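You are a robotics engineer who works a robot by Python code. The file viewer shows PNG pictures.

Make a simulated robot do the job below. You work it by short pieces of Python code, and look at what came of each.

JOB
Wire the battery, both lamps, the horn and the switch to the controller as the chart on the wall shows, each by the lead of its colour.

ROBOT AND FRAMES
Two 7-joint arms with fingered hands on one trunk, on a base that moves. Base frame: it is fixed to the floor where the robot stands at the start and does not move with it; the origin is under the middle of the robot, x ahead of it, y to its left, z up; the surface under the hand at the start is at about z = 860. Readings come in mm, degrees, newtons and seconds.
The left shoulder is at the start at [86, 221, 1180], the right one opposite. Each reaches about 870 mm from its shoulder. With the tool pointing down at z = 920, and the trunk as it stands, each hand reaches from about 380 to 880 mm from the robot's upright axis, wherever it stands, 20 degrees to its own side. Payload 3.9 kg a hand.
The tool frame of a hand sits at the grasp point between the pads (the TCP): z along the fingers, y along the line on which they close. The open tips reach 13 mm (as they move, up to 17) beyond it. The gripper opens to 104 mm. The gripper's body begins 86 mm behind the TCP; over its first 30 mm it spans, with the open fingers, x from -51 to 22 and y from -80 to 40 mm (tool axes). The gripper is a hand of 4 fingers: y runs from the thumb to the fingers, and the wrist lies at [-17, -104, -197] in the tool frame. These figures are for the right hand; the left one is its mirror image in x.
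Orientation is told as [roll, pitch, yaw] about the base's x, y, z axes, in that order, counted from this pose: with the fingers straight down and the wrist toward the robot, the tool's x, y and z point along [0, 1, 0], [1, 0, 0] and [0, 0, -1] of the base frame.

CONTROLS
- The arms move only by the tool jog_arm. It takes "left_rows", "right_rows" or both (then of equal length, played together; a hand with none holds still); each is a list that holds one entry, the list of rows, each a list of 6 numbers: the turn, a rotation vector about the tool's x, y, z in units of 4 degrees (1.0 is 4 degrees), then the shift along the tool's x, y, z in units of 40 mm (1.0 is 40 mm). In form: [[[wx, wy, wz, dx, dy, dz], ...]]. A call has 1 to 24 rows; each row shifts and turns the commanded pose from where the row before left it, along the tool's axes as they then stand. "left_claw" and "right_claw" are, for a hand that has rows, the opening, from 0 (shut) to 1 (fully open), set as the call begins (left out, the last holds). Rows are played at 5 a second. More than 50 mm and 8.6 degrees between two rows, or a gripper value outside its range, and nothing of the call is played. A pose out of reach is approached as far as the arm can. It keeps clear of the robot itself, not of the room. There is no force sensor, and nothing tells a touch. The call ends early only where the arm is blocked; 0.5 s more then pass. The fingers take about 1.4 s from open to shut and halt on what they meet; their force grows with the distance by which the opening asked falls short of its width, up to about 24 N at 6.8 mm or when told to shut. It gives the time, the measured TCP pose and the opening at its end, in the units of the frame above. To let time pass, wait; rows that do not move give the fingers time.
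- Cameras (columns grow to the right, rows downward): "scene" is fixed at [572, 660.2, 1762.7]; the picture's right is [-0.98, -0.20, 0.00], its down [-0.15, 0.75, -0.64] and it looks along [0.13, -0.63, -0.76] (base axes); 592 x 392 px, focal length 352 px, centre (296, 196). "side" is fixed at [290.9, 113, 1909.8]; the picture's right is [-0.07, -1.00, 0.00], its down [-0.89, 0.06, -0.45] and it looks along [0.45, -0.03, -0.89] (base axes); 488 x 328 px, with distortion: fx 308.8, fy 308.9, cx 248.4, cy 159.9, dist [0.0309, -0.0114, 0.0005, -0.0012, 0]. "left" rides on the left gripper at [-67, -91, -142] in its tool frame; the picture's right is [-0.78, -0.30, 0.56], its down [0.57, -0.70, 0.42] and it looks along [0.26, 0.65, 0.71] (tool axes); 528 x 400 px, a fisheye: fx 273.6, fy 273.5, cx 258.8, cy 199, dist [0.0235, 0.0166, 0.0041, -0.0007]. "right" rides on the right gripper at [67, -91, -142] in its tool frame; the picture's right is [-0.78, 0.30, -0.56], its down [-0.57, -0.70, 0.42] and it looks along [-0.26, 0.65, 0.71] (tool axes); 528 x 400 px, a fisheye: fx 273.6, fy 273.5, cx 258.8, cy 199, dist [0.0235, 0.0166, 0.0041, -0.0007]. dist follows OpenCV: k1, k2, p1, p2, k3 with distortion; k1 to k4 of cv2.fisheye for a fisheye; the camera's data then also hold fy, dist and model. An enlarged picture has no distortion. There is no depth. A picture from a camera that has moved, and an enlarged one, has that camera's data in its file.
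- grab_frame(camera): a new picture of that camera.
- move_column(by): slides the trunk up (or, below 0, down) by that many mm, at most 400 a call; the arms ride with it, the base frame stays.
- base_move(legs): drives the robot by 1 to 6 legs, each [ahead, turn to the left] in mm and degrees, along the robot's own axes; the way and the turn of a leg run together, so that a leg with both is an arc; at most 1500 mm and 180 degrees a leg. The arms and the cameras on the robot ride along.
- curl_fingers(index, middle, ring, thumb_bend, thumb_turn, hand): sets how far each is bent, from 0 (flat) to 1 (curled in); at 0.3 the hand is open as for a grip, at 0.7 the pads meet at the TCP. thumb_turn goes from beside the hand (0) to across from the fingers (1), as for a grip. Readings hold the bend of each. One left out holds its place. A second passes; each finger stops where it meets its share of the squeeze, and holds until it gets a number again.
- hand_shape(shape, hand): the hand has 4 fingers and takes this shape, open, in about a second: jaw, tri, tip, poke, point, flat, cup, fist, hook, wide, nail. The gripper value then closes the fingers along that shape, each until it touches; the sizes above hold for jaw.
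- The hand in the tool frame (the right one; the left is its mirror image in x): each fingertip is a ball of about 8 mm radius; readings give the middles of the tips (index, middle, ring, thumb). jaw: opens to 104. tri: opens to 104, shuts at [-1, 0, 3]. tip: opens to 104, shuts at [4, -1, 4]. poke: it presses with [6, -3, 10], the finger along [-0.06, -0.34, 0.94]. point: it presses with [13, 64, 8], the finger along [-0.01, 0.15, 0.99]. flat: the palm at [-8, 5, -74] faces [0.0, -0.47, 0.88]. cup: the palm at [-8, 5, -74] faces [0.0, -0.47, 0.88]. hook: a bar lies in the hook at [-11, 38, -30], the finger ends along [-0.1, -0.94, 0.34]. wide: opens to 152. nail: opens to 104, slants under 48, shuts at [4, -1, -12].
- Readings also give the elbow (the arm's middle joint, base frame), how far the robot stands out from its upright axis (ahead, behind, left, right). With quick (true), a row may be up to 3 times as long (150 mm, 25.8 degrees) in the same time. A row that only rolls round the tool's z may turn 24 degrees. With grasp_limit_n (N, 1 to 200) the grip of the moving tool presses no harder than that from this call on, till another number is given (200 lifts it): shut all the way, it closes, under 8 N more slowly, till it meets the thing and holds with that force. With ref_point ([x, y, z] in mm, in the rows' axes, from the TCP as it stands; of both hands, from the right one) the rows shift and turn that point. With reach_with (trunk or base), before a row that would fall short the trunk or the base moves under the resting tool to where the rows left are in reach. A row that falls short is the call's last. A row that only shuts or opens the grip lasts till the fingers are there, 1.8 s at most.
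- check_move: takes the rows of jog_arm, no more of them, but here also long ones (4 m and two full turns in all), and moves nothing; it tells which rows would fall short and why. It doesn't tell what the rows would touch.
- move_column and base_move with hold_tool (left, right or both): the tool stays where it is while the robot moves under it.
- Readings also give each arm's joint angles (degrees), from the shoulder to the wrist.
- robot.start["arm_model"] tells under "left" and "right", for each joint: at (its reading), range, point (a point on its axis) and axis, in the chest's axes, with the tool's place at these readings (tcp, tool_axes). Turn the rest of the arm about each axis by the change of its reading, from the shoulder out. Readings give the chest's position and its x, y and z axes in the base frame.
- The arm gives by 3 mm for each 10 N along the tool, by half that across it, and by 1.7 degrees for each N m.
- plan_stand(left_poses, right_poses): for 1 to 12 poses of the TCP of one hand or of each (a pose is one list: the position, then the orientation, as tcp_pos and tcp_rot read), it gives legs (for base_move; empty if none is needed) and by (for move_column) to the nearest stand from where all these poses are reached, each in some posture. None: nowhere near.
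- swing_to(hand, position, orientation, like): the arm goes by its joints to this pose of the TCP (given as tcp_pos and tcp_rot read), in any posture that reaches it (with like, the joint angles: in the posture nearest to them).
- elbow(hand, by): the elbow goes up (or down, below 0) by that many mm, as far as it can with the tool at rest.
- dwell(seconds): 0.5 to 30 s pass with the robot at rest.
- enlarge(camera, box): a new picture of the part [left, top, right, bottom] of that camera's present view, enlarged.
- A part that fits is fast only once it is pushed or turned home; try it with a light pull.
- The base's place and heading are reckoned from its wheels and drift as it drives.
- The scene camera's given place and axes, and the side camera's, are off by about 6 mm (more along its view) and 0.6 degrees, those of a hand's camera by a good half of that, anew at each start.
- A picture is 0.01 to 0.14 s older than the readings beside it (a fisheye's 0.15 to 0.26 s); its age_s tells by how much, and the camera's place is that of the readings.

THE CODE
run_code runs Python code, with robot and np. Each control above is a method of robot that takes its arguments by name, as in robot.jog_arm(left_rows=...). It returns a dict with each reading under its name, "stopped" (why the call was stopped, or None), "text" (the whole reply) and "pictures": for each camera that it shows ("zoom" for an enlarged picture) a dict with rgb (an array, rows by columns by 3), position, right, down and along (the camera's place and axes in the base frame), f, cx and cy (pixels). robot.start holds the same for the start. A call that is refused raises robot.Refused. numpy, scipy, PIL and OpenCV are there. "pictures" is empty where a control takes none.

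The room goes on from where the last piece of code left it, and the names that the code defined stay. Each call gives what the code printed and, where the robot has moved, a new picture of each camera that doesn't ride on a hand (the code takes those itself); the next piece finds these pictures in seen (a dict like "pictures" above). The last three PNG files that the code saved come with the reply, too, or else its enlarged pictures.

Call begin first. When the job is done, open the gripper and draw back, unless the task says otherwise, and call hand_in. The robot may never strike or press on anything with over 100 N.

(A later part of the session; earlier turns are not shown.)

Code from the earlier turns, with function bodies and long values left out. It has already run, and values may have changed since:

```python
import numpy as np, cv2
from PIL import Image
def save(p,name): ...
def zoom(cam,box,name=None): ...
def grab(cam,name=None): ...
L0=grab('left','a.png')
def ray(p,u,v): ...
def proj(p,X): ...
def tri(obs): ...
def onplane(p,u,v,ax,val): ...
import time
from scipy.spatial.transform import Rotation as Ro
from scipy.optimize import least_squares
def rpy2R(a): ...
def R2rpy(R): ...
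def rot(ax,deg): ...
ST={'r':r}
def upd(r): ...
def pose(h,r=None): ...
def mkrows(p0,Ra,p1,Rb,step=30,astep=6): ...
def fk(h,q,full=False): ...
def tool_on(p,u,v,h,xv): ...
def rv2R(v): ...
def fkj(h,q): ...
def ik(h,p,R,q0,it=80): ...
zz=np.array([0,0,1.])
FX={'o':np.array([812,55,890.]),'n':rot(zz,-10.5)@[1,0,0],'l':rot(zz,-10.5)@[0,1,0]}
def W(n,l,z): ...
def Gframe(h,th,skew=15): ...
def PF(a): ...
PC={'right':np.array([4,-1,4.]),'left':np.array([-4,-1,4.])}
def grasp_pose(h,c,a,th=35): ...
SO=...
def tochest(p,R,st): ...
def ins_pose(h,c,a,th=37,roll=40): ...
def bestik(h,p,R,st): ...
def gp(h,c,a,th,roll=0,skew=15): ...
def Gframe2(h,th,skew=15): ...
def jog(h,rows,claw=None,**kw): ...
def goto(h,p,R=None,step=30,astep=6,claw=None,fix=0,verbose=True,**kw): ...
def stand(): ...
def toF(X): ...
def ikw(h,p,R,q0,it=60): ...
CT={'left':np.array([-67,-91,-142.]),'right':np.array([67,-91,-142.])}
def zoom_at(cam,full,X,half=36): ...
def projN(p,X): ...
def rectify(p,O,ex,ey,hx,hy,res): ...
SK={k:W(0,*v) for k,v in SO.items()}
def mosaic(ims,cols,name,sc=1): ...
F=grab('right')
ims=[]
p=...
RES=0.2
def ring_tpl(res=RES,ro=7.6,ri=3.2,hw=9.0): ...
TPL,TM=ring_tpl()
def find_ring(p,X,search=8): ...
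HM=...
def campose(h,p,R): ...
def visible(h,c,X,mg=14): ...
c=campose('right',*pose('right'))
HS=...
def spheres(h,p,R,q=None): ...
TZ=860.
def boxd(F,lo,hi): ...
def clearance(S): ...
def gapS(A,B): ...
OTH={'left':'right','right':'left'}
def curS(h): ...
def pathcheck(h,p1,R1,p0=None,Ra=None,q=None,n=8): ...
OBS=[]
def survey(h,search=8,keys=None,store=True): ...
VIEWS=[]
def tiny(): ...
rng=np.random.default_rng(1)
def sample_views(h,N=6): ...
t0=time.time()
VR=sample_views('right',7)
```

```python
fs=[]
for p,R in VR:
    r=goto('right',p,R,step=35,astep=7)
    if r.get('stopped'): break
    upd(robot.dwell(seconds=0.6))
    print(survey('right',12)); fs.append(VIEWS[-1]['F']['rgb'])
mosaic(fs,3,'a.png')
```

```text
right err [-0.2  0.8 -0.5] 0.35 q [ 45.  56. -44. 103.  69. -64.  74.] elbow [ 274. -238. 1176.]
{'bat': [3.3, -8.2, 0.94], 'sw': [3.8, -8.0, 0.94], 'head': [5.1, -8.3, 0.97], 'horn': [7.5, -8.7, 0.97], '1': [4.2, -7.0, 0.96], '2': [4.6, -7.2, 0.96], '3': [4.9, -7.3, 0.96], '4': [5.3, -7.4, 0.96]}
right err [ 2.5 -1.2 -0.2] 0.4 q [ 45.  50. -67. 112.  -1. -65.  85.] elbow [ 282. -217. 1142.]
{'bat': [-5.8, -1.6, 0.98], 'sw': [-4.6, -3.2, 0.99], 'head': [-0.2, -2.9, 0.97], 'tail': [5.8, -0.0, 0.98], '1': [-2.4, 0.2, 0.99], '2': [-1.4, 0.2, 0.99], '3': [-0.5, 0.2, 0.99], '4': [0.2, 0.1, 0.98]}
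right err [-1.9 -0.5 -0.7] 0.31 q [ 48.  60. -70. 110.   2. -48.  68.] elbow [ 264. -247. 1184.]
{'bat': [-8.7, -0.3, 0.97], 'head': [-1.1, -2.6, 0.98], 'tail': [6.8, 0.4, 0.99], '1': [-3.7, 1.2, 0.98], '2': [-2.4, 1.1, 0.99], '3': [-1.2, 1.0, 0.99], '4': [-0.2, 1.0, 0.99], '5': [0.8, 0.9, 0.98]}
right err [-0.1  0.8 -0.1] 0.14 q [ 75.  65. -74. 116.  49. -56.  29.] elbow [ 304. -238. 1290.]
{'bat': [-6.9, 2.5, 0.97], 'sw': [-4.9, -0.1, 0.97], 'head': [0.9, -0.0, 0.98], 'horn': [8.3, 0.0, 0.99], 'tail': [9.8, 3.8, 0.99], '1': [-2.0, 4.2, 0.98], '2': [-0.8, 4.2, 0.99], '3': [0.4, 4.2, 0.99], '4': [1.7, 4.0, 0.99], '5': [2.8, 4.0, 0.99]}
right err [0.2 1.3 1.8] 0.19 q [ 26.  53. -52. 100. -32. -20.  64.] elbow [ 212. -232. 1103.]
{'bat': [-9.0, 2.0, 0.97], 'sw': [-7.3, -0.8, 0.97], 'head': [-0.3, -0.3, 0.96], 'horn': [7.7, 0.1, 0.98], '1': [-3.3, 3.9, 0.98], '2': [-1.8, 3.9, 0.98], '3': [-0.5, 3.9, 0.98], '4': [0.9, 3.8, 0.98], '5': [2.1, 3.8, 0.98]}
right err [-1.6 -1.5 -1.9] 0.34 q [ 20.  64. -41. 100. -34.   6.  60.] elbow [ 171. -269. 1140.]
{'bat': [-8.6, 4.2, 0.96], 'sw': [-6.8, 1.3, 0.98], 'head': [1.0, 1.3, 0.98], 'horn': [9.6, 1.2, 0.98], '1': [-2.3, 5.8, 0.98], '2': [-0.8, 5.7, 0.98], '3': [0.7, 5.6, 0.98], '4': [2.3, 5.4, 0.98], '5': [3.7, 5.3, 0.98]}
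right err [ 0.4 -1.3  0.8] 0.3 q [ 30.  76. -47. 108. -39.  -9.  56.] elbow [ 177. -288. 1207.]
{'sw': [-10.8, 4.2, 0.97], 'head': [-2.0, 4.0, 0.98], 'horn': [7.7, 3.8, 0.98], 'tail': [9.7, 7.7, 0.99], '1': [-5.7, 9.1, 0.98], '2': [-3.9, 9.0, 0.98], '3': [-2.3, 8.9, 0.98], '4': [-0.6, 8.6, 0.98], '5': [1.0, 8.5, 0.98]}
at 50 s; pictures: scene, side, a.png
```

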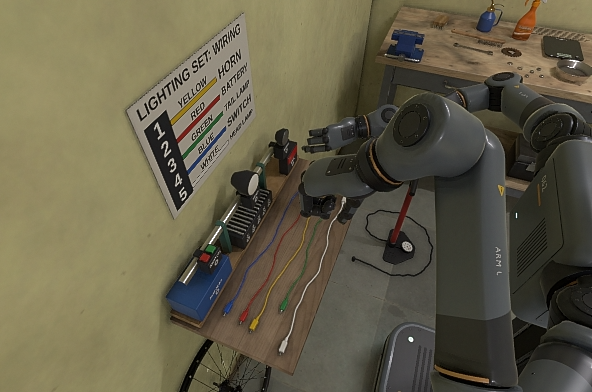

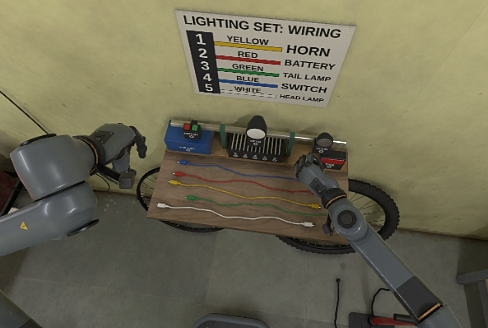

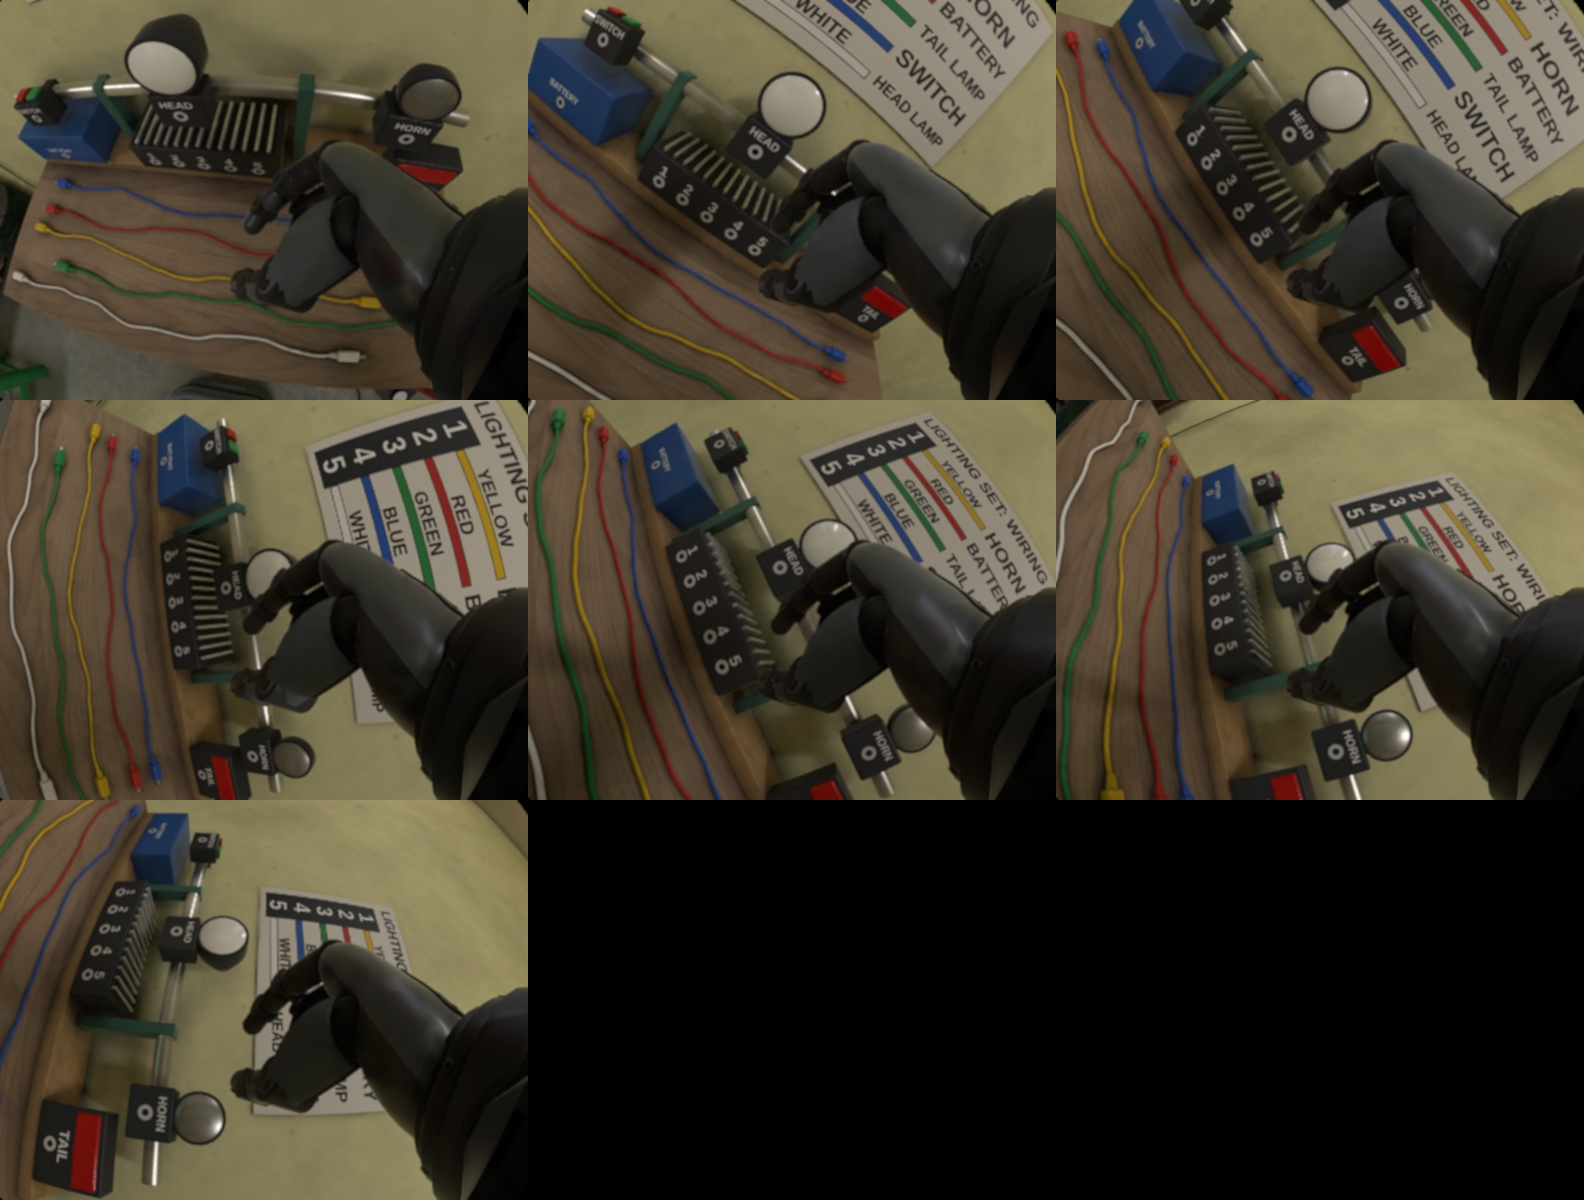

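```python
def safe_goto(h,p,R,mins=30,**kw):
    res,q=pathcheck(h,np.array(p,float),R)
    if min(res['table'],res['dev'],res['wall'],res['arm'])<mins or res['err']>3:
        raise RuntimeError('unsafe %s %s'%(res,q.round()))
    return goto(h,p,R,**kw)
def Rins(h,th=45,roll=0): return gp(h,np.zeros(3),FX['n'],th,roll)[1]
safe_goto('right',W(-200,-330,1130),Rins('right'))
VL=sample_views('left',7)
fs=[]
for p,R in VL:
    r=safe_goto('left',p,R,step=35,astep=7)
    if r.get('stopped'): break
    upd(robot.dwell(seconds=0.6))
    print(survey('left',14)); fs.append(VIEWS[-1]['F']['rgb'])
mosaic(fs,3,'a.png')
```

```text
right err [0.4 0.8 0.6] 0.22 q [-27.  92.  14. 104. -29.  35.  58.] elbow [  48. -289. 1282.]
[-147.  205. 1103.] [-0. 20.  9.] ['bat', 'sw', '1', '2', '3', '4', '5', 'head'] {'table': 225, 'dev': 92, 'wall': 162, 'arm': 404, 'err': 0, 'marg': 17} [ 77.  63. -68. 104.  78. -86.  76.]
[ -96.   87. 1080.] [  2. -14. -41.] ['sw', '1', '2', '3', '4', '5', 'head', 'horn', 'tail'] {'table': 203, 'dev': 67, 'wall': 142, 'arm': 349, 'err': 0, 'marg': 33} [ 69.  60. -74. 109.  43. -44.  53.]
[ -95.   91. 1098.] [ 13. -22. -29.] ['bat', 'sw', '1', '2', '3', '4', '5', 'head', 'horn', 'tail'] {'table': 207, 'dev': 65, 'wall': 147, 'arm': 301, 'err': 0, 'marg': 31} [ 67.  55. -74. 113.  19. -64.  70.]
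[ -91.   87. 1087.] [ 17.   2. -54.] ['bat', 'sw', '1', '2', '3', '4', '5', 'head', 'tail'] {'table': 212, 'dev': 63, 'wall': 131, 'arm': 311, 'err': 0, 'marg': 33} [ 81.  53. -78. 102.  60. -57.  27.]
[-104.  115. 1061.] [ 54.   6. -87.] ['bat', 'sw', '1', '2', '3', '4', '5', 'horn', 'tail'] {'table': 181, 'dev': 70, 'wall': 149, 'arm': 329, 'err': 0, 'marg': 28} [ 70.  64. -85. 116.  17. -39.   9.]
[-168.  158. 1058.] [ 60. -10. -86.] ['bat', 'sw', '1', '2', '3', '4', '5', 'head', 'horn', 'tail'] {'table': 182, 'dev': 106, 'wall': 194, 'arm': 354, 'err': 0, 'marg': 20} [ 38.  75. -66. 124. -24. -29.  35.]
[-120.  191. 1090.] [ 63. -10. -97.] ['bat', 'sw', '1', '2', '3', '4', '5', 'head', 'horn', 'tail'] {'table': 190, 'dev': 108, 'wall': 196, 'arm': 399, 'err': 0, 'marg': 22} [ 35.  76. -54. 111. -30.  -3.  39.]
left err [ 1.6 -0.6  0.4] 0.04 q [ 65.  56. -51. 103.  68. -96.  73.] elbow [ 461.  565. 1248.]
{'bat': [-0.3, 8.1, 0.96], 'sw': [0.6, 5.6, 0.98], 'head': [3.2, 4.5, 0.98], '1': [2.4, 9.0, 0.98], '2': [3.2, 8.8, 0.98], '3': [4.1, 8.6, 0.98], '4': [4.9, 8.5, 0.98], '5': [5.8, 8.2, 0.98]}
left err [2.5 1.1 1.8] 0.38 q [ 56.  53. -57. 109.  41. -53.  43.] elbow [ 450.  567. 1199.]
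{'bat': [-1.8, 1.6, 0.96], 'sw': [-0.4, 1.5, 0.97], 'head': [-0.6, 2.5, 0.97], 'horn': [1.2, 3.4, 0.97], 'tail': [1.5, 5.0, 0.97], '1': [-1.7, 4.0, 0.98], '2': [-1.4, 4.1, 0.98], '3': [-1.1, 4.2, 0.98], '4': [-0.8, 4.4, 0.98], '5': [-0.5, 4.5, 0.98]}
left err [-0.5 -0.7  0.2] 0.21 q [ 57.  49. -61. 112.  16. -68.  61.] elbow [ 459.  548. 1185.]
{'bat': [-2.7, 4.5, 0.96], 'sw': [-1.1, 3.5, 0.97], 'head': [-0.1, 3.5, 0.97], 'horn': [2.0, 3.5, 0.96], 'tail': [2.8, 5.3, 0.97], '1': [-1.4, 6.1, 0.98], '2': [-0.8, 6.0, 0.98], '3': [-0.3, 6.0, 0.98], '4': [0.1, 5.7, 0.98], '5': [0.4, 5.6, 0.98]}
left err [-2.   0.2  1.4] 0.37 q [ 70.  48. -63. 102.  54. -65.  21.] elbow [ 481.  523. 1236.]
{'bat': [-2.1, 0.4, 0.96], 'sw': [-0.7, 0.3, 0.97], 'head': [-1.1, 0.7, 0.97], 'horn': [-0.7, 1.1, 0.96], 'tail': [-0.9, 2.0, 0.96], '1': [-2.1, 2.3, 0.97], '2': [-1.8, 2.3, 0.98], '3': [-1.6, 2.3, 0.98], '4': [-1.5, 2.2, 0.97], '5': [-1.4, 2.2, 0.97]}
left err [ 0.4  0.6 -0.9] 0.45 q [ 61.  61. -74. 116.  21. -43.  -2.] elbow [ 443.  593. 1226.]
{'bat': [-0.3, -0.8, 0.96], 'sw': [0.6, -0.3, 0.95], 'horn': [-1.1, 0.7, 0.94], 'tail': [-1.9, 1.0, 0.94], '1': [-1.0, 1.0, 0.96], '2': [-1.0, 1.0, 0.97], '3': [-1.0, 1.0, 0.96], '4': [-1.2, 1.0, 0.97], '5': [-1.3, 1.0, 0.96]}
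left err [ 0.4 -0.9 -0.9] 0.11 q [ 28.  70. -56. 126. -16. -29.  21.] elbow [ 349.  663. 1175.]
{'bat': [-2.7, -0.0, 0.97], 'sw': [-1.8, -0.0, 0.98], 'head': [-2.5, 0.4, 0.97], 'horn': [-2.8, 0.7, 0.95], 'tail': [-3.5, 1.2, 0.95], '1': [-2.9, 1.7, 0.97], '2': [-2.8, 1.7, 0.97], '3': [-2.7, 1.6, 0.97], '4': [-2.6, 1.5, 0.97], '5': [-2.8, 1.5, 0.96]}
left err [2.1 2.  1.4] 0.35 q [ 32.  75. -52. 115. -11.  -6.  19.] elbow [ 354.  670. 1206.]
{'bat': [-1.4, 0.5, 0.97], 'sw': [-0.8, 0.9, 0.96], 'head': [-2.9, 0.9, 0.96], 'horn': [-5.1, 1.1, 0.94], 'tail': [-6.0, 1.0, 0.94], '1': [-2.7, 1.9, 0.96], '2': [-2.8, 1.8, 0.96], '3': [-3.0, 1.7, 0.96], '4': [-3.3, 1.6, 0.96], '5': [-3.7, 1.5, 0.94]}
at 67 s; pictures: scene, side, a.png
```

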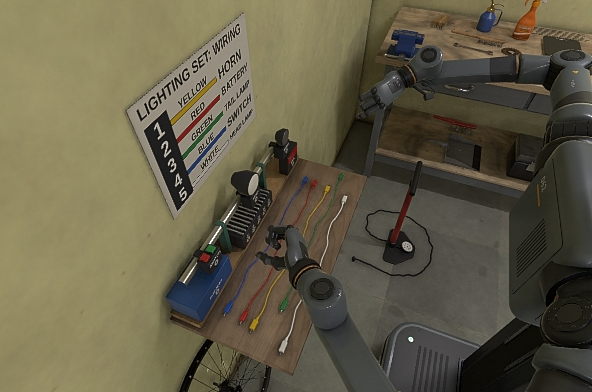

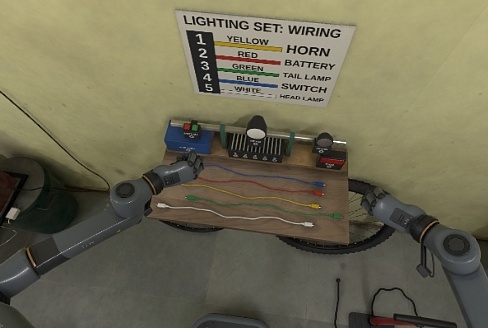

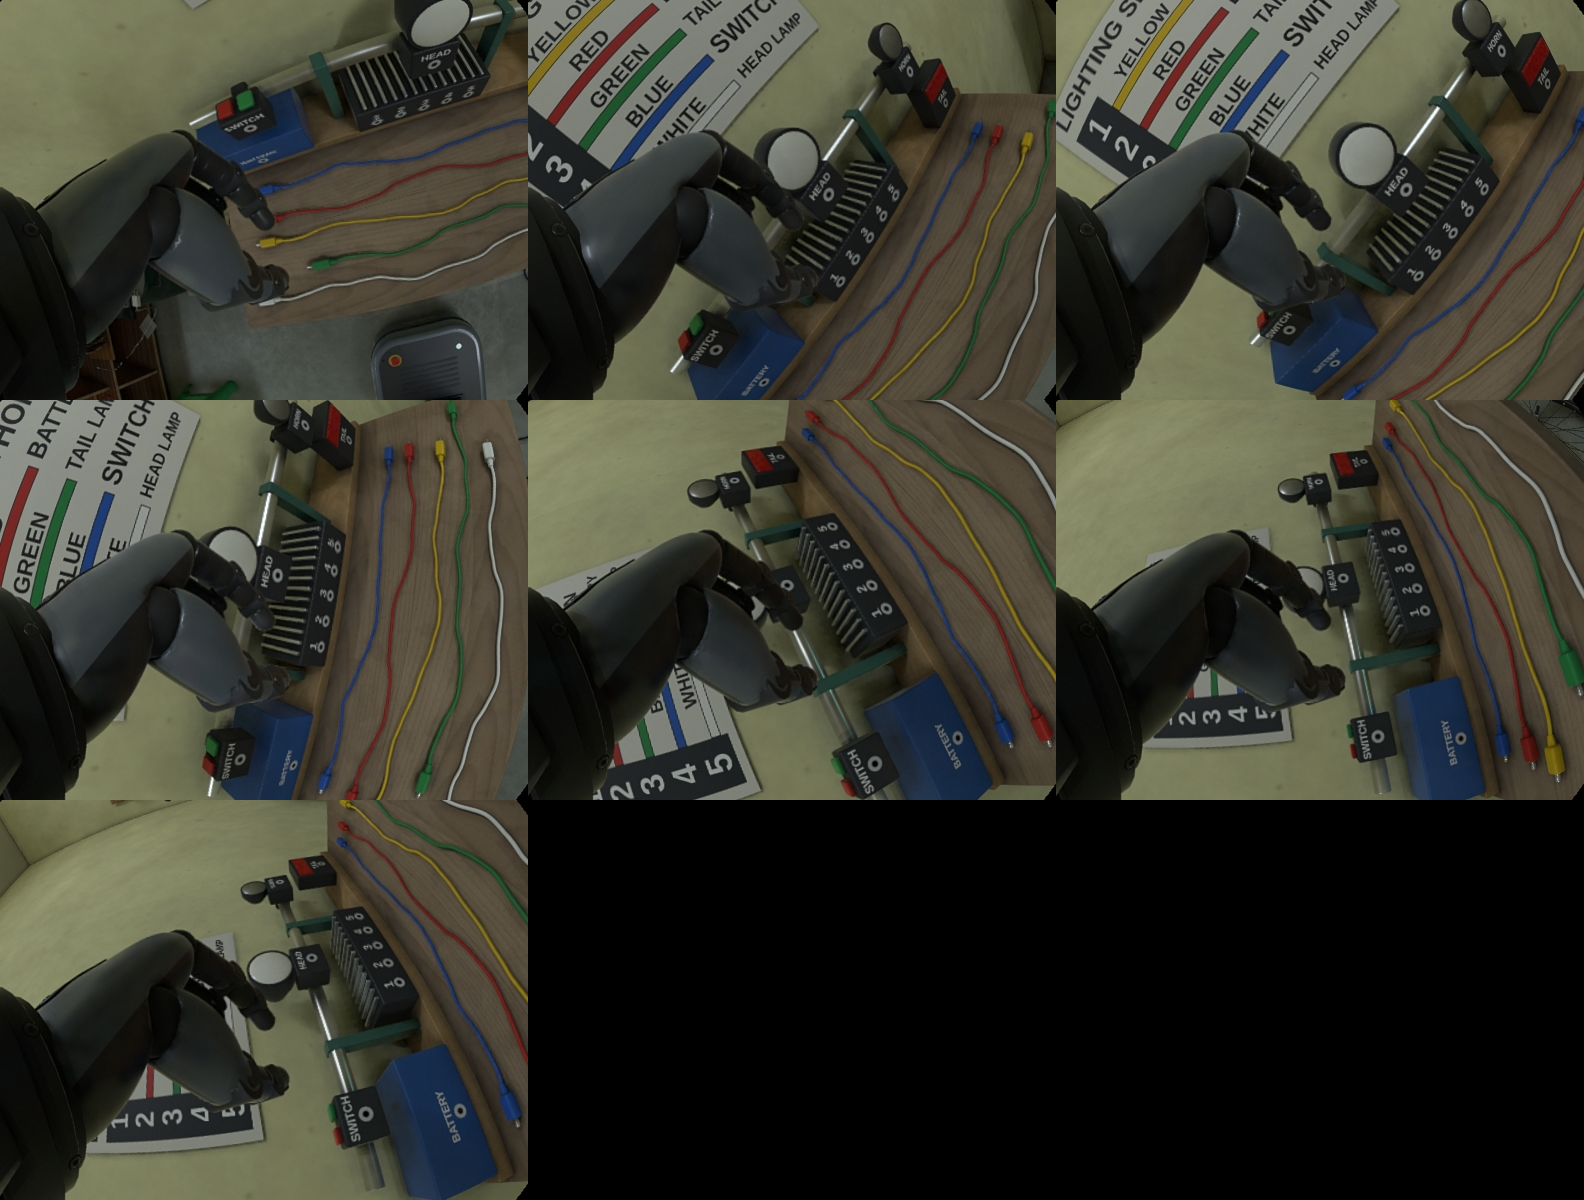

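```python
SKsave=dict(SK)
for k in SK: SK[k]=W(0,*SO[k])
print(survey('side',12)); print(survey('scene',14))
SK.update(SKsave)
KEYS=list(SK); CAMS=['left','right','side','scene']
def bundle(sp=0.5,sa=0.12):
    nv=len(VIEWS)
    def unpack(x): return x[:30].reshape(10,3),x[30:54].reshape(4,6),x[54:].reshape(nv,6)
    def f(x,detail=False):
        X,H,V=unpack(x); res=[]
        RH=[rv2R(np.radians(h[3:])) for h in H]; RV=[rv2R(np.radians(v[3:])) for v in V]
        for o in OBS:
            ci=CAMS.index(o['cam']); v=o['view']
            C=o['C']+o['A']@H[ci,:3]+V[v,:3]; A=RV[v]@o['A']@RH[ci]
            d=A.T@(X[KEYS.index(o['k'])]-C); dist=np.linalg.norm(d)
            res.append(np.cross(d,o['d'])/(0.05+dist*0.0002))
        if detail: return np.array(res)
        pri=[(V[:,:3]/sp).ravel(),(V[:,3:]/sa).ravel(),(H[:2,:3]/3.5).ravel(),(H[:2,3:]/0.4).ravel(),(H[2:,:3]/30).ravel(),(H[2:,3:]/2).ravel()]
        return np.concatenate([np.ravel(res)]+pri)
    x0=np.r_[np.ravel([SK[k] for k in KEYS]),np.zeros(24+6*nv)]
    s=least_squares(f,x0,loss='soft_l1',f_scale=2)
    X,H,V=unpack(s.x); return X,H,V,f(s.x,True),s
X,H,V,res,s=bundle()
print('rms',np.sqrt((res**2).sum(1).mean())); print(H); print(V)
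for k,x in zip(KEYS,X): print(k,x,toF(x))
tiny()
```

```text
{'head': [-0.6, 6.2, 0.95], 'horn': [1.0, 0.5, 0.92], 'tail': [0.8, -1.1, 0.9], '1': [-1.5, 8.9, 0.93], '2': [-1.1, 7.9, 0.92], '3': [-0.7, 6.8, 0.92], '4': [-0.4, 5.8, 0.92], '5': [-0.2, 4.7, 0.92]}
{'bat': [-1.9, -8.6, 0.92], 'sw': [-2.0, -6.4, 0.93], 'head': [-4.7, -10.8, 0.91]}
rms 0.3625217539965054
[[ -1.13   1.3    0.12  -0.25   0.18   0.24]
 [  1.3   -1.98  -8.11   0.16  -0.06   0.11]
 [ -4.79   3.09   2.07   0.25  -0.38  -0.53]
 [ -1.96   9.75 -13.91   0.61  -0.21   0.14]]
[[ 0.24 -0.   -0.4   0.06  0.03  0.03]
 [ 0.04  0.34  0.06 -0.14 -0.11  0.31]
 [-0.72 -0.32  0.41  0.07  0.01  0.03]
 [ 0.96  0.1  -0.06  0.08 -0.06 -0.03]
 [ 0.37  0.45  0.31 -0.02 -0.11  0.03]
 [-0.3  -0.66  0.44  0.05  0.05 -0.12]
 [ 0.65  0.66 -0.12  0.03 -0.   -0.04]
 [-0.04 -0.76 -0.18 -0.04  0.05 -0.05]
 [-0.04 -0.19 -0.    0.02  0.02 -0.02]
 [-0.11  0.01 -0.19 -0.1  -0.01 -0.05]
 [ 0.08  0.08 -0.25  0.09 -0.06 -0.04]
 [ 0.09 -0.09 -0.45  0.02  0.05  0.02]
 [ 0.18 -0.05  0.04  0.06 -0.01  0.04]
 [-0.25 -0.25  0.01 -0.01  0.03 -0.08]
 [-0.92  0.75  0.57 -0.07 -0.01  0.03]
 [-0.25 -0.05 -0.12 -0.04  0.1  -0.04]
 [-0.    0.   -0.    0.   -0.    0.  ]
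 [-0.    0.    0.   -0.   -0.    0.  ]]
bat [858.88 312.48 902.21] [ -0.83 261.72 902.21]
sw [ 853.24  282.93 1005.12] [  -0.98  231.63 1005.12]
1 [825.71 137.56 902.04] [ -1.56  83.67 902.04]
2 [818.99 102.18 902.02] [ -1.72  47.67 902.02]
3 [812.27  66.81 902.  ] [ -1.88  11.66 902.  ]
4 [805.52  31.45 901.98] [ -2.08 -24.34 901.98]
5 [798.79  -3.89 901.98] [ -2.26 -60.32 901.98]
head [ 812.2    66.72 1005.02] [  -1.94   11.56 1005.02]
horn [ 771.15 -149.38 1004.91] [  -2.92 -208.4  1004.91]
tail [ 761.84 -198.38  901.87] [  -3.15 -258.27  901.87]
at 67 s; pictures: t.png
```

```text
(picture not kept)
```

```python
HE={c:H[i].copy() for i,c in enumerate(CAMS)}
def cc(p,cam):
    if p.get('cc'): return p
    A=np.column_stack([p['right'],p['down'],p['along']]); U,_,Vt=np.linalg.svd(A); A=U@Vt
    q=dict(p); q['position']=np.array(p['position'])+A@HE[cam][:3]; A=A@rv2R(np.radians(HE[cam][3:]))
    q['right'],q['down'],q['along']=A.T.copy(); q['cc']=True; q['cam']=cam; return q
for k,x in zip(KEYS,X): SK[k]=x.copy()
l=np.linalg.svd(X[:,:2]-X[:,:2].mean(0))[2][0]; l=l*np.sign(l[1]); FX['l']=np.r_[l,0]; FX['n']=np.cross(FX['l'],zz); FX['o']=SK['3'].copy()
print(np.degrees(np.arctan2(FX['n'][1],FX['n'][0]))); print({k:toF(SK[k]).round(1) for k in SK})
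def G(cam,name=None): return cc(grab(cam,name),cam)
def ZA(cam,F,X,half=36): return cc(zoom_at(cam,F,X,half),cam)
F=G('left')
pa=ZA('left',F,W(-36,268,866),40); save(pa,'a.png')
ps=ZA('side',G('side'),W(-100,-245,866),34); save(ps,'b.png')
print(toF(F['position']))
```

```text
-10.755491258462522
{'bat': array([ -0.1, 250.1, 902.2]), 'sw': array([  -0.1,  220. , 1005.1]), '1': array([  0.,  72., 902.]), '2': array([  0.,  36., 902.]), '3': array([  0.,   0., 902.]), '4': array([ -0., -36., 902.]), '5': array([ -0.1, -72. , 902. ]), 'head': array([  -0.1,   -0.1, 1005. ]), 'horn': array([  -0.1, -220.1, 1004.9]), 'tail': array([  -0.1, -269.9,  901.9])}
[-280.94  259.67 1080.67]
at 67 s; pictures: a.png, b.png
```

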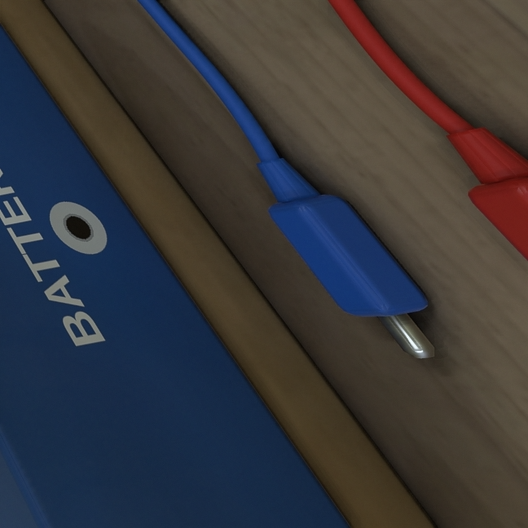

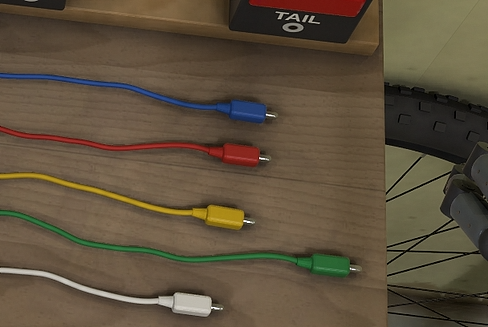

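```python
PV=[pa]
def Rpick(h,a,th=45): return gp(h,np.zeros(3),a,th)[1]
views=[(W(-110,330,1000),rpy2R([0,15,-10])),(W(-110,300,960),Rpick('left',FX['l'],30))]
ims=[]
for p,R in views:
    safe_goto('left',p,R,step=35,astep=7); upd(robot.dwell(seconds=0.6))
    F=G('left'); ims.append(F['rgb'])
    for Xp in [W(-36,258,867),W(-86,264,867)]:
        print(visible('left',F,Xp),proj(F,Xp))
        z=ZA('left',F,Xp,40); PV.append(z); ims.append(z['rgb'])
mosaic(ims,3,'a.png')
```

```text
left err [ 0.2 -2.  -1. ] 0.25 q [ 60.  70. -64.  95.  72. -65.  41.] elbow [ 420.  622. 1252.]
True [333.16 167.54]
True [353.06 205.35]
left err [-0.2  0.2  2.2] 0.25 q [ 59.  57. -80. 100.  22. -84.  74.] elbow [ 447.  580. 1210.]
True [370.29 160.03]
True [384.12 211.59]
at 73 s; pictures: scene, side, a.png
```

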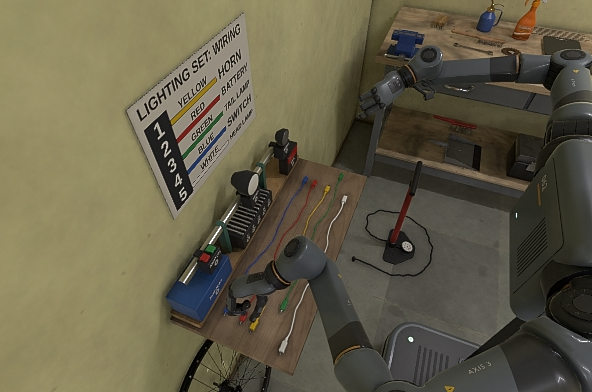

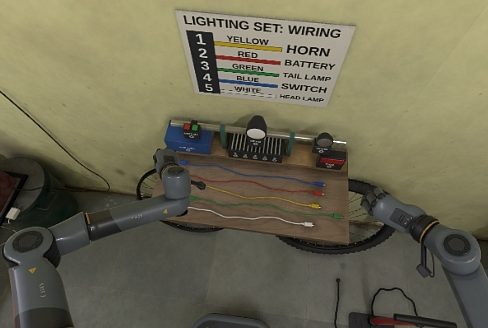

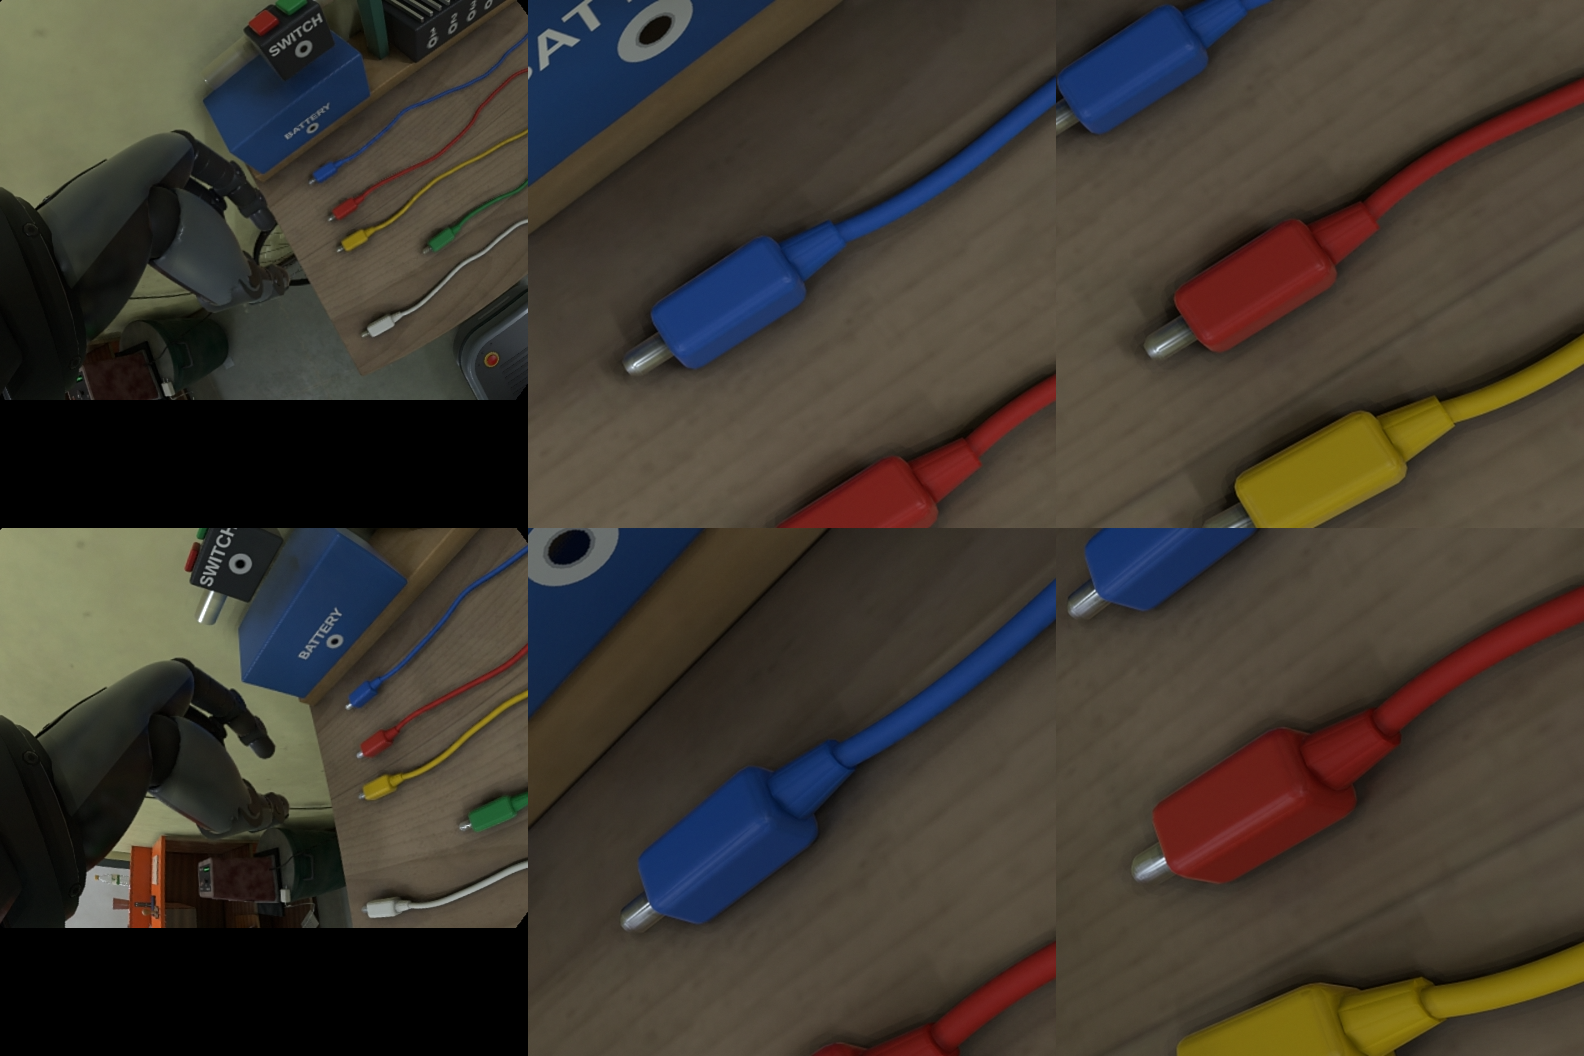

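```python
DIM=dict(L=28.,Wd=13.,H=13.,r=2.,Lr=12.,r1=5.,r2=3.4,Lp=10.,rp=2.7)
def sdf(P,D=None,pin=False):
    D=D or DIM
    q=np.abs(P)-(np.array([D['L'],D['Wd'],D['H']])/2-D['r'])
    b=np.linalg.norm(np.maximum(q,0),axis=-1)+np.minimum(q.max(-1),0)-D['r']
    x=-P[...,0]-D['L']/2; rr=np.hypot(P[...,1],P[...,2])
    a=rr-(D['r1']+(D['r2']-D['r1'])*np.clip(x/D['Lr'],0,1)); e=np.maximum(x-D['Lr'],-x-2)
    c=np.hypot(np.maximum(a,0),np.maximum(e,0))+np.minimum(np.maximum(a,e),0)
    return np.minimum(b,c)
def cmask(rgb,col):
    im=cv2.GaussianBlur(rgb.astype('float32'),(0,0),0.8); R,Gc,B=im[...,0],im[...,1],im[...,2]; S=R+Gc+B+12
    if col=='blue': return (B-R)/S-0.16
    if col=='red': return (R-Gc)/S-0.24
    if col=='green': return (Gc-R)/S-0.12
    if col=='yellow': return (Gc-B)/S-0.24
    if col=='white': return (np.minimum(np.minimum(R,Gc),B)-WTH)/255
WTH=85
def contour_pts(p,col):
    m=(cmask(p['rgb'],col)>0).astype('uint8'); m=cv2.morphologyEx(m,cv2.MORPH_CLOSE,np.ones((3,3),'uint8'))
    cs,_=cv2.findContours(m,cv2.RETR_EXTERNAL,cv2.CHAIN_APPROX_NONE); pts=[];nr=[]
    mb=cv2.GaussianBlur(m.astype('float32'),(0,0),2); gx=cv2.Sobel(mb,cv2.CV_32F,1,0); gy=cv2.Sobel(mb,cv2.CV_32F,0,1)
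    for c in cs:
        if len(c)<30: continue
        c=c[::3,0]; H,Wd=m.shape; c=c[(c[:,0]>2)&(c[:,1]>2)&(c[:,0]<Wd-3)&(c[:,1]<H-3)]
        n=-np.c_[gx[c[:,1],c[:,0]],gy[c[:,1],c[:,0]]]; n/=np.linalg.norm(n,axis=1)[:,None]+1e-9
        pts.append(c+0.5*n); nr.append(n)
    return (np.vstack(pts),np.vstack(nr)) if pts else (np.zeros((0,2)),np.zeros((0,2)))
def rays(p,uv):
    d=((uv[:,0]-p['cx'])/p['f'])[:,None]*p['right']+((uv[:,1]-p['cy'])/p['f'])[:,None]*p['down']+p['along']
    return d/np.linalg.norm(d,axis=1)[:,None]
TS=np.arange(-28,28.1,0.7)
def raysd(o,d,c,R,D=None):
    ol=R.T@(o-c); dl=d@R; t0=-(dl@ol); P=ol+(t0[:,None]+TS)[...,None]*dl[:,None,:]
    s=sdf(P,D); i=s.argmin(1); ar=np.arange(len(i)); return s[ar,i],P[ar,i]
def fit_plug(views,col,c,R,mode='free',gates=(6,3,1.2,0.7),dims=None,occ=None,prior=(20,20)):
    data=[]
    for p in views:
        uv,nr=contour_pts(p,col); d=rays(p,uv); keep=np.ones(len(uv),bool)
        if occ is not None and len(uv): keep=occ(p,uv,nr)
        data.append((p['position'],d[keep],uv[keep]))
    c=np.array(c,float); c00=c.copy(); R00=R.copy(); D=dict(DIM); dk=dims or []
    for g in gates:
        sel=[]
        for o,d,uv in data:
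            if len(d)==0: sel.append((o,d,uv)); continue
            s,P=raysd(o,d,c,R,D); k=(np.abs(s)<g)&(P[:,0]>-D['L']/2-D['Lr']+1.5); sel.append((o,d[k],uv[k]))
        def un(x):
            if mode=='table': cn=c+np.r_[x[0],x[1],0]; Rn=rot(zz,x[2])@R; j=3
            else: cn=c+x[:3]; Rn=R@rv2R(np.radians(x[3:6])); j=6
            Dn=dict(D)
            for i,k in enumerate(dk): Dn[k]=D[k]+x[j+i]
            return cn,Rn,Dn
        def f(x):
            cn,Rn,Dn=un(x)
            return np.concatenate([raysd(o,d,cn,Rn,Dn)[0] for o,d,_ in sel if len(d)]+[(cn-c00)/prior[0],np.degrees(Ro.from_matrix(R00.T@Rn).as_rotvec())/prior[1]])
        n=(3 if mode=='table' else 6)+len(dk)
        so=least_squares(f,np.zeros(n)+1e-3,loss='soft_l1' if g>2 else 'cauchy',f_scale=max(0.15,g/4),diff_step=None,x_scale=1.0,max_nfev=25,jac=lambda x:(lambda f0:np.column_stack([(f(x+0.02*e)-f0)/0.02 for e in np.eye(n)]))(f(x)))
        c,R,D=un(so.x)
    rs=so.fun[:-6]
    return dict(c=c,R=R,D=D,rms=float(np.sqrt(np.mean(rs**2))),n=[len(s[1]) for s in sel],sel=[s[2] for s in sel])
sph=np.array([[np.cos(a)*np.cos(b),np.sin(a)*np.cos(b),np.sin(b)] for a in np.linspace(0,2*np.pi,16,endpoint=False) for b in np.linspace(-np.pi/2,np.pi/2,9)])
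cir=np.array([[0,np.cos(a),np.sin(a)] for a in np.linspace(0,2*np.pi,24,endpoint=False)])
def overlay(p,c,R,D=None,sel=None,extra=None,gain=1.4):
    D=D or DIM; im=np.clip(p['rgb']*gain,0,255).astype('uint8').copy(); ex=np.array([1,0,0.])
    hb=np.array([D['L'],D['Wd'],D['H']])/2-D['r']
    body=np.vstack([hb*[i,j,k]+D['r']*sph for i in(-1,1) for j in(-1,1) for k in(-1,1)])
    rel=np.vstack([cir*D['r1']-ex*D['L']/2,cir*D['r2']-ex*(D['L']/2+D['Lr'])])
    pin=np.vstack([cir*D['rp']+ex*D['L']/2,sph*D['rp']+ex*(D['L']/2+D['Lp']-D['rp'])])
    for S in (body,rel,pin):
        hl=cv2.convexHull((projN(p,c+S@R.T)*16).astype('int32')); cv2.polylines(im,[hl],True,(0,255,255),1,cv2.LINE_AA,4)
    if sel is not None:
        for u,v in sel: im[int(round(v)),int(round(u))]=(255,0,255)
    for X in (extra if extra is not None else []):
        u,v=projN(p,X); cv2.drawMarker(im,(int(round(u)),int(round(v))),(255,128,0),cv2.MARKER_CROSS,9,1)
    return im
t0=time.time()
vs=[PV[2],PV[4]]
ft=fit_plug(vs,'red',W(-86,264,866.5),PF(FX['l']))
ft=fit_plug(vs,'red',ft['c'],ft['R'],gates=(2,1,0.6),dims=['L','Wd','H','r','r1','r2'])
print(toF(ft['c']),toF(ft['c']+ft['R'][:,0])-toF(ft['c']),ft['R'][:,1],ft['D'],ft['rms'],ft['n'],time.time()-t0)
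mosaic([overlay(p,ft['c'],ft['R'],ft['D'],s) for p,s in zip(vs,ft['sel'])],2,'a.png',1.5)
```

```text
[-84.05 273.83 865.14] [0.   1.   0.02] [-0.98  0.19 -0.03] {'L': np.float64(26.552440314501645), 'Wd': np.float64(12.82415872591216), 'H': np.float64(13.09085857997681), 'r': np.float64(2.7013629510492394), 'Lr': 12.0, 'r1': np.float64(4.6083381992420245), 'r2': np.float64(2.7748253184917506), 'Lp': 10.0, 'rp': 2.7} 0.1194112460243868 [142, 179] 7.189136505126953
at 73 s; pictures: a.png
```

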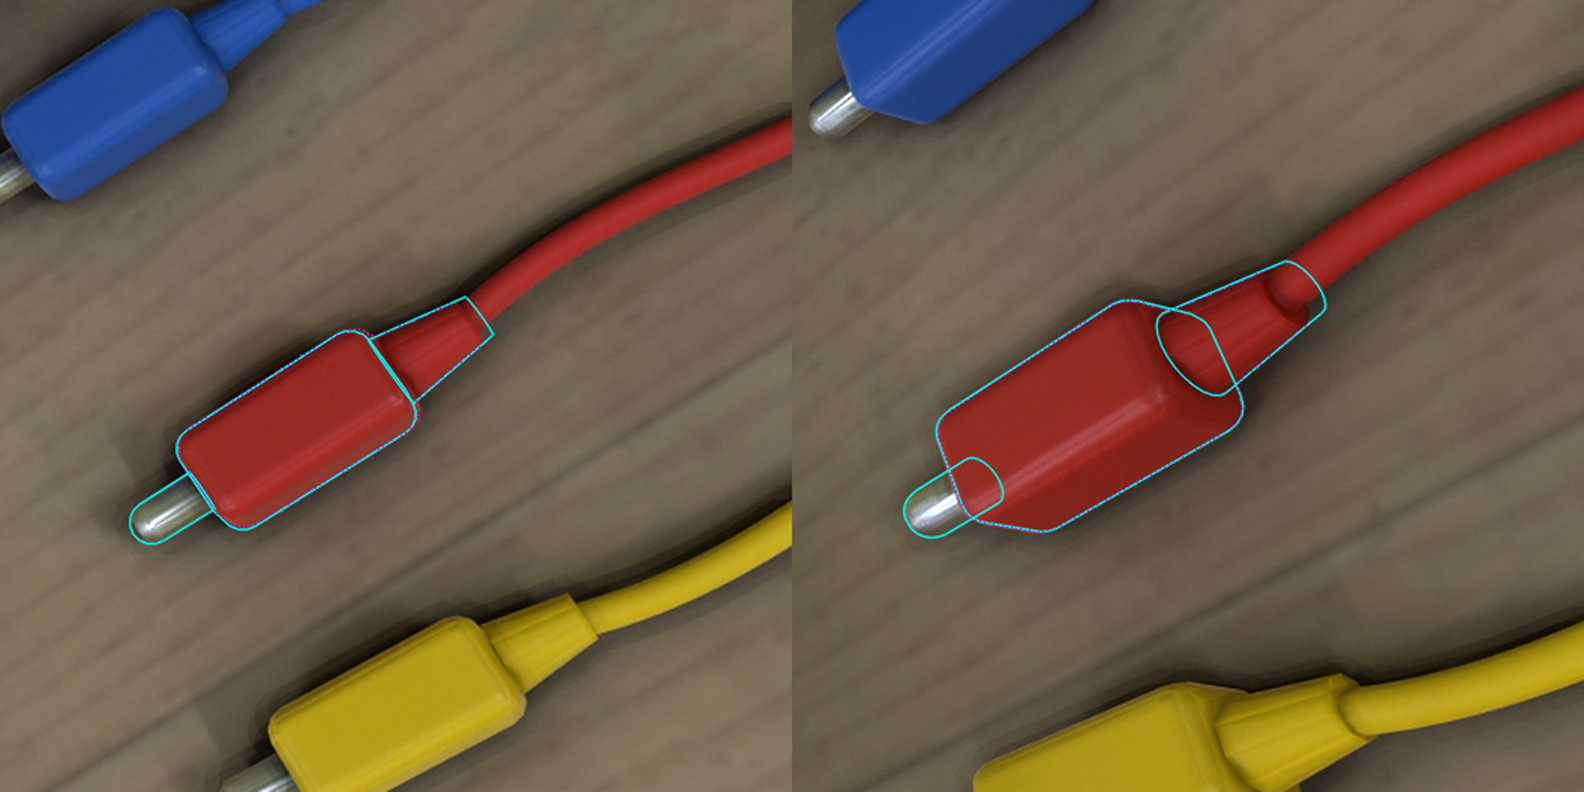

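```python
DIM.update(L=26.3,Wd=13.,H=13.,r=2.6,Lr=10.,r1=4.6,r2=3.1,Lp=10.,rp=2.5)
def rayclear(o,X,S):
    d=X-o; L=np.linalg.norm(d); d=d/L; t=np.clip((S[:,:3]-o)@d,0,L)
    return (np.linalg.norm(S[:,:3]-(o+t[:,None]*d),axis=1)-S[:,3]).min()
def frame2(a,b):
    a=a/np.linalg.norm(a); b=b-a*(a@b); b/=np.linalg.norm(b); return np.column_stack([a,b,np.cross(a,b)])
def plan_obs(h,T,Sw,az=(45,75),el=(10,35),dist=(230,380),N=1500,mins=35,start=None):
    s=1 if h=='left' else -1; cands=[]
    c0=campose(h,np.zeros(3),np.eye(3)); Rn=rot(zz,-s*20)@rv2R(0.6*Ro.from_matrix(Rins(h)@rpy2R([0,0,-10.7]).T).as_rotvec())@rpy2R([0,0,-10.7])
    for i in range(N):
        a=np.radians(rng.uniform(*az)); e=np.radians(rng.uniform(*el)); D=rng.uniform(*dist)
        C=T+D*(np.cos(e)*(-np.cos(a)*FX['n']+s*np.sin(a)*FX['l'])+np.sin(e)*zz)
        u=rng.uniform(310,450); v=rng.uniform(70,330)
        if h=='right': u=518-u
        dt=ray(c0,u,v)[1]; dw=(T-C)/D
        Rm=Ro.align_vectors([dw],[Rn@dt])[0].as_matrix()@Rn; R=rot(dw,rng.normal()*25)@Rm
        p=C-R@CT[h]; S=spheres(h,p,R)
        cl=min(min(clearance(S).values()),gapS(S,Sw))
        if cl<mins: continue
        if rayclear(C,T,Sw)<4: continue
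        cam=campose(h,p,R)
        if not all(visible(h,cam,T+d,40) for d in (0*zz,-40*FX['n'],20*zz)): continue
        cands.append((D+1.2*np.degrees(Ro.from_matrix(R@Rn.T).magnitude())-0.5*min(cl,70),p,R,np.degrees(a),np.degrees(e),D))
    cands.sort(key=lambda x:x[0])
    for sco,p,R,a,e,D in cands[:25]:
        res,q=pathcheck(h,p,R,n=5,**(start or {}))
        S=spheres(h,p,R,q)
        if res['err']<2 and res['marg']>10 and gapS(S,Sw)>mins and min(clearance(S).values())>mins:
            print('obs',h,toF(p).round(),R2rpy(R).round(),'az,el,D',round(a),round(e),round(D),res,q.round()); return p,R
    print('no obs',len(cands)); return None
safe_goto('left',W(-160,300,1060),rpy2R([15,-10,-40]))
pw,Rw=gp('right',W(-70,-100,960),FX['n'],45)
safe_goto('right',pw,Rw,claw=0.14)
ob=plan_obs('left',pw+20*zz,curS('right'),az=(82,92),el=(0,15),dist=(250,420))
```

```text
left err [ 1.   0.8 -0.2] 0.16 q [ 56.  95. -73. 126.  41. -33.  43.] elbow [ 333.  685. 1316.]
right err [-1.6  0.3 -0.8] 0.39 q [ 52.  61. -74.  86. -56.   5.  82.] elbow [ 271. -249. 1200.]
obs left [-132.   29. 1070.] [  63.  -10. -170.] az,el,D 84 13 319 {'table': 177, 'dev': 35, 'wall': 103, 'arm': 83, 'err': 0, 'marg': 22} [ 75.  41. -95.  52.  -1.  82.   2.]
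at 78 s; pictures: scene, side
```

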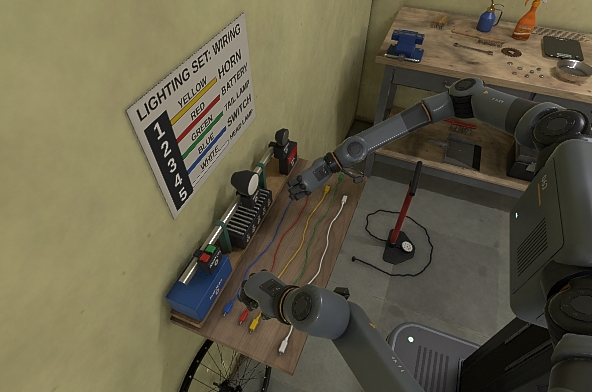

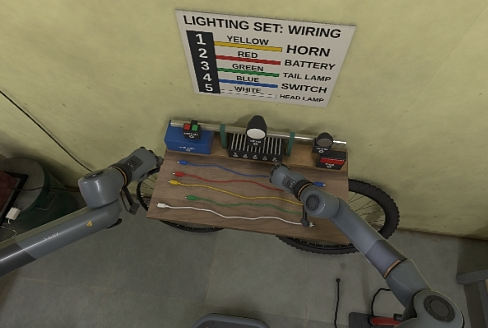

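```python
a=rot(zz,-35)@FX['n']
pw,Rw=gp('right',W(-70,-120,960),a,45)
safe_goto('right',pw,Rw)
ob=plan_obs('left',pw+20*zz,curS('right'),az=(50,58),el=(0,15),dist=(250,420))
safe_goto('left',*ob); upd(robot.dwell(seconds=0.6))
F=G('left','b.png'); P,R=pose('right'); pc=P+R@PC['right']
z=ZA('left',F,pc+40*zz-20*a,75); im=np.clip(z['rgb']*1.8,0,255).astype('uint8')
for x in range(-60,41,10):
    cv2.line(im,tuple(int(t) for t in projN(z,pc+x*a-20*zz)),tuple(int(t) for t in projN(z,pc+x*a+110*zz)),(255,255,0) if x==0 else (255,0,0),1)
for y in range(-20,111,10):
    cv2.line(im,tuple(int(t) for t in projN(z,pc-60*a+y*zz)),tuple(int(t) for t in projN(z,pc+40*a+y*zz)),(255,255,0) if y==0 else (0,100,255),1)
for f in ST['r']['right_fingertips']: cv2.circle(im,tuple(int(t) for t in projN(z,P+R@np.array(f))),2,(0,255,0),-1)
mosaic([np.clip(z['rgb']*1.8,0,255).astype('uint8'),im],2,'a.png',1.5); print(ST['r']['right_fingertips'],ST['r']['right_finger_gap'])
d=pc-z['position']; print(np.degrees(np.arccos(d@a/np.linalg.norm(d))))
```

```text
right err [ 0.3 -0.4 -0.9] 0.06 q [  91.   54. -126.  101.   -4.  -46.   84.] elbow [ 350. -193. 1316.]
obs left [-60.  21. 992.] [ 26. -36. -76.] az,el,D 53 7 263 {'table': 109, 'dev': 42, 'wall': 130, 'arm': 41, 'err': 0, 'marg': 22} [ 43.  41. -61.  85. -11.  -4.  49.]
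left err [ 0.2 -1.1 -0.5] 0.29 q [ 42.  41. -60.  86.  -4.  -5.  42.] elbow [ 425.  536. 1106.]
[[8.2, 13.7, 4.3], [-11.7, -3.2, -45.7], [-29.9, -7.1, -53.8], [0.4, -15.5, 2.7]] 13.1
22.50077897854614
at 83 s; pictures: scene, side, b.png, a.png
```

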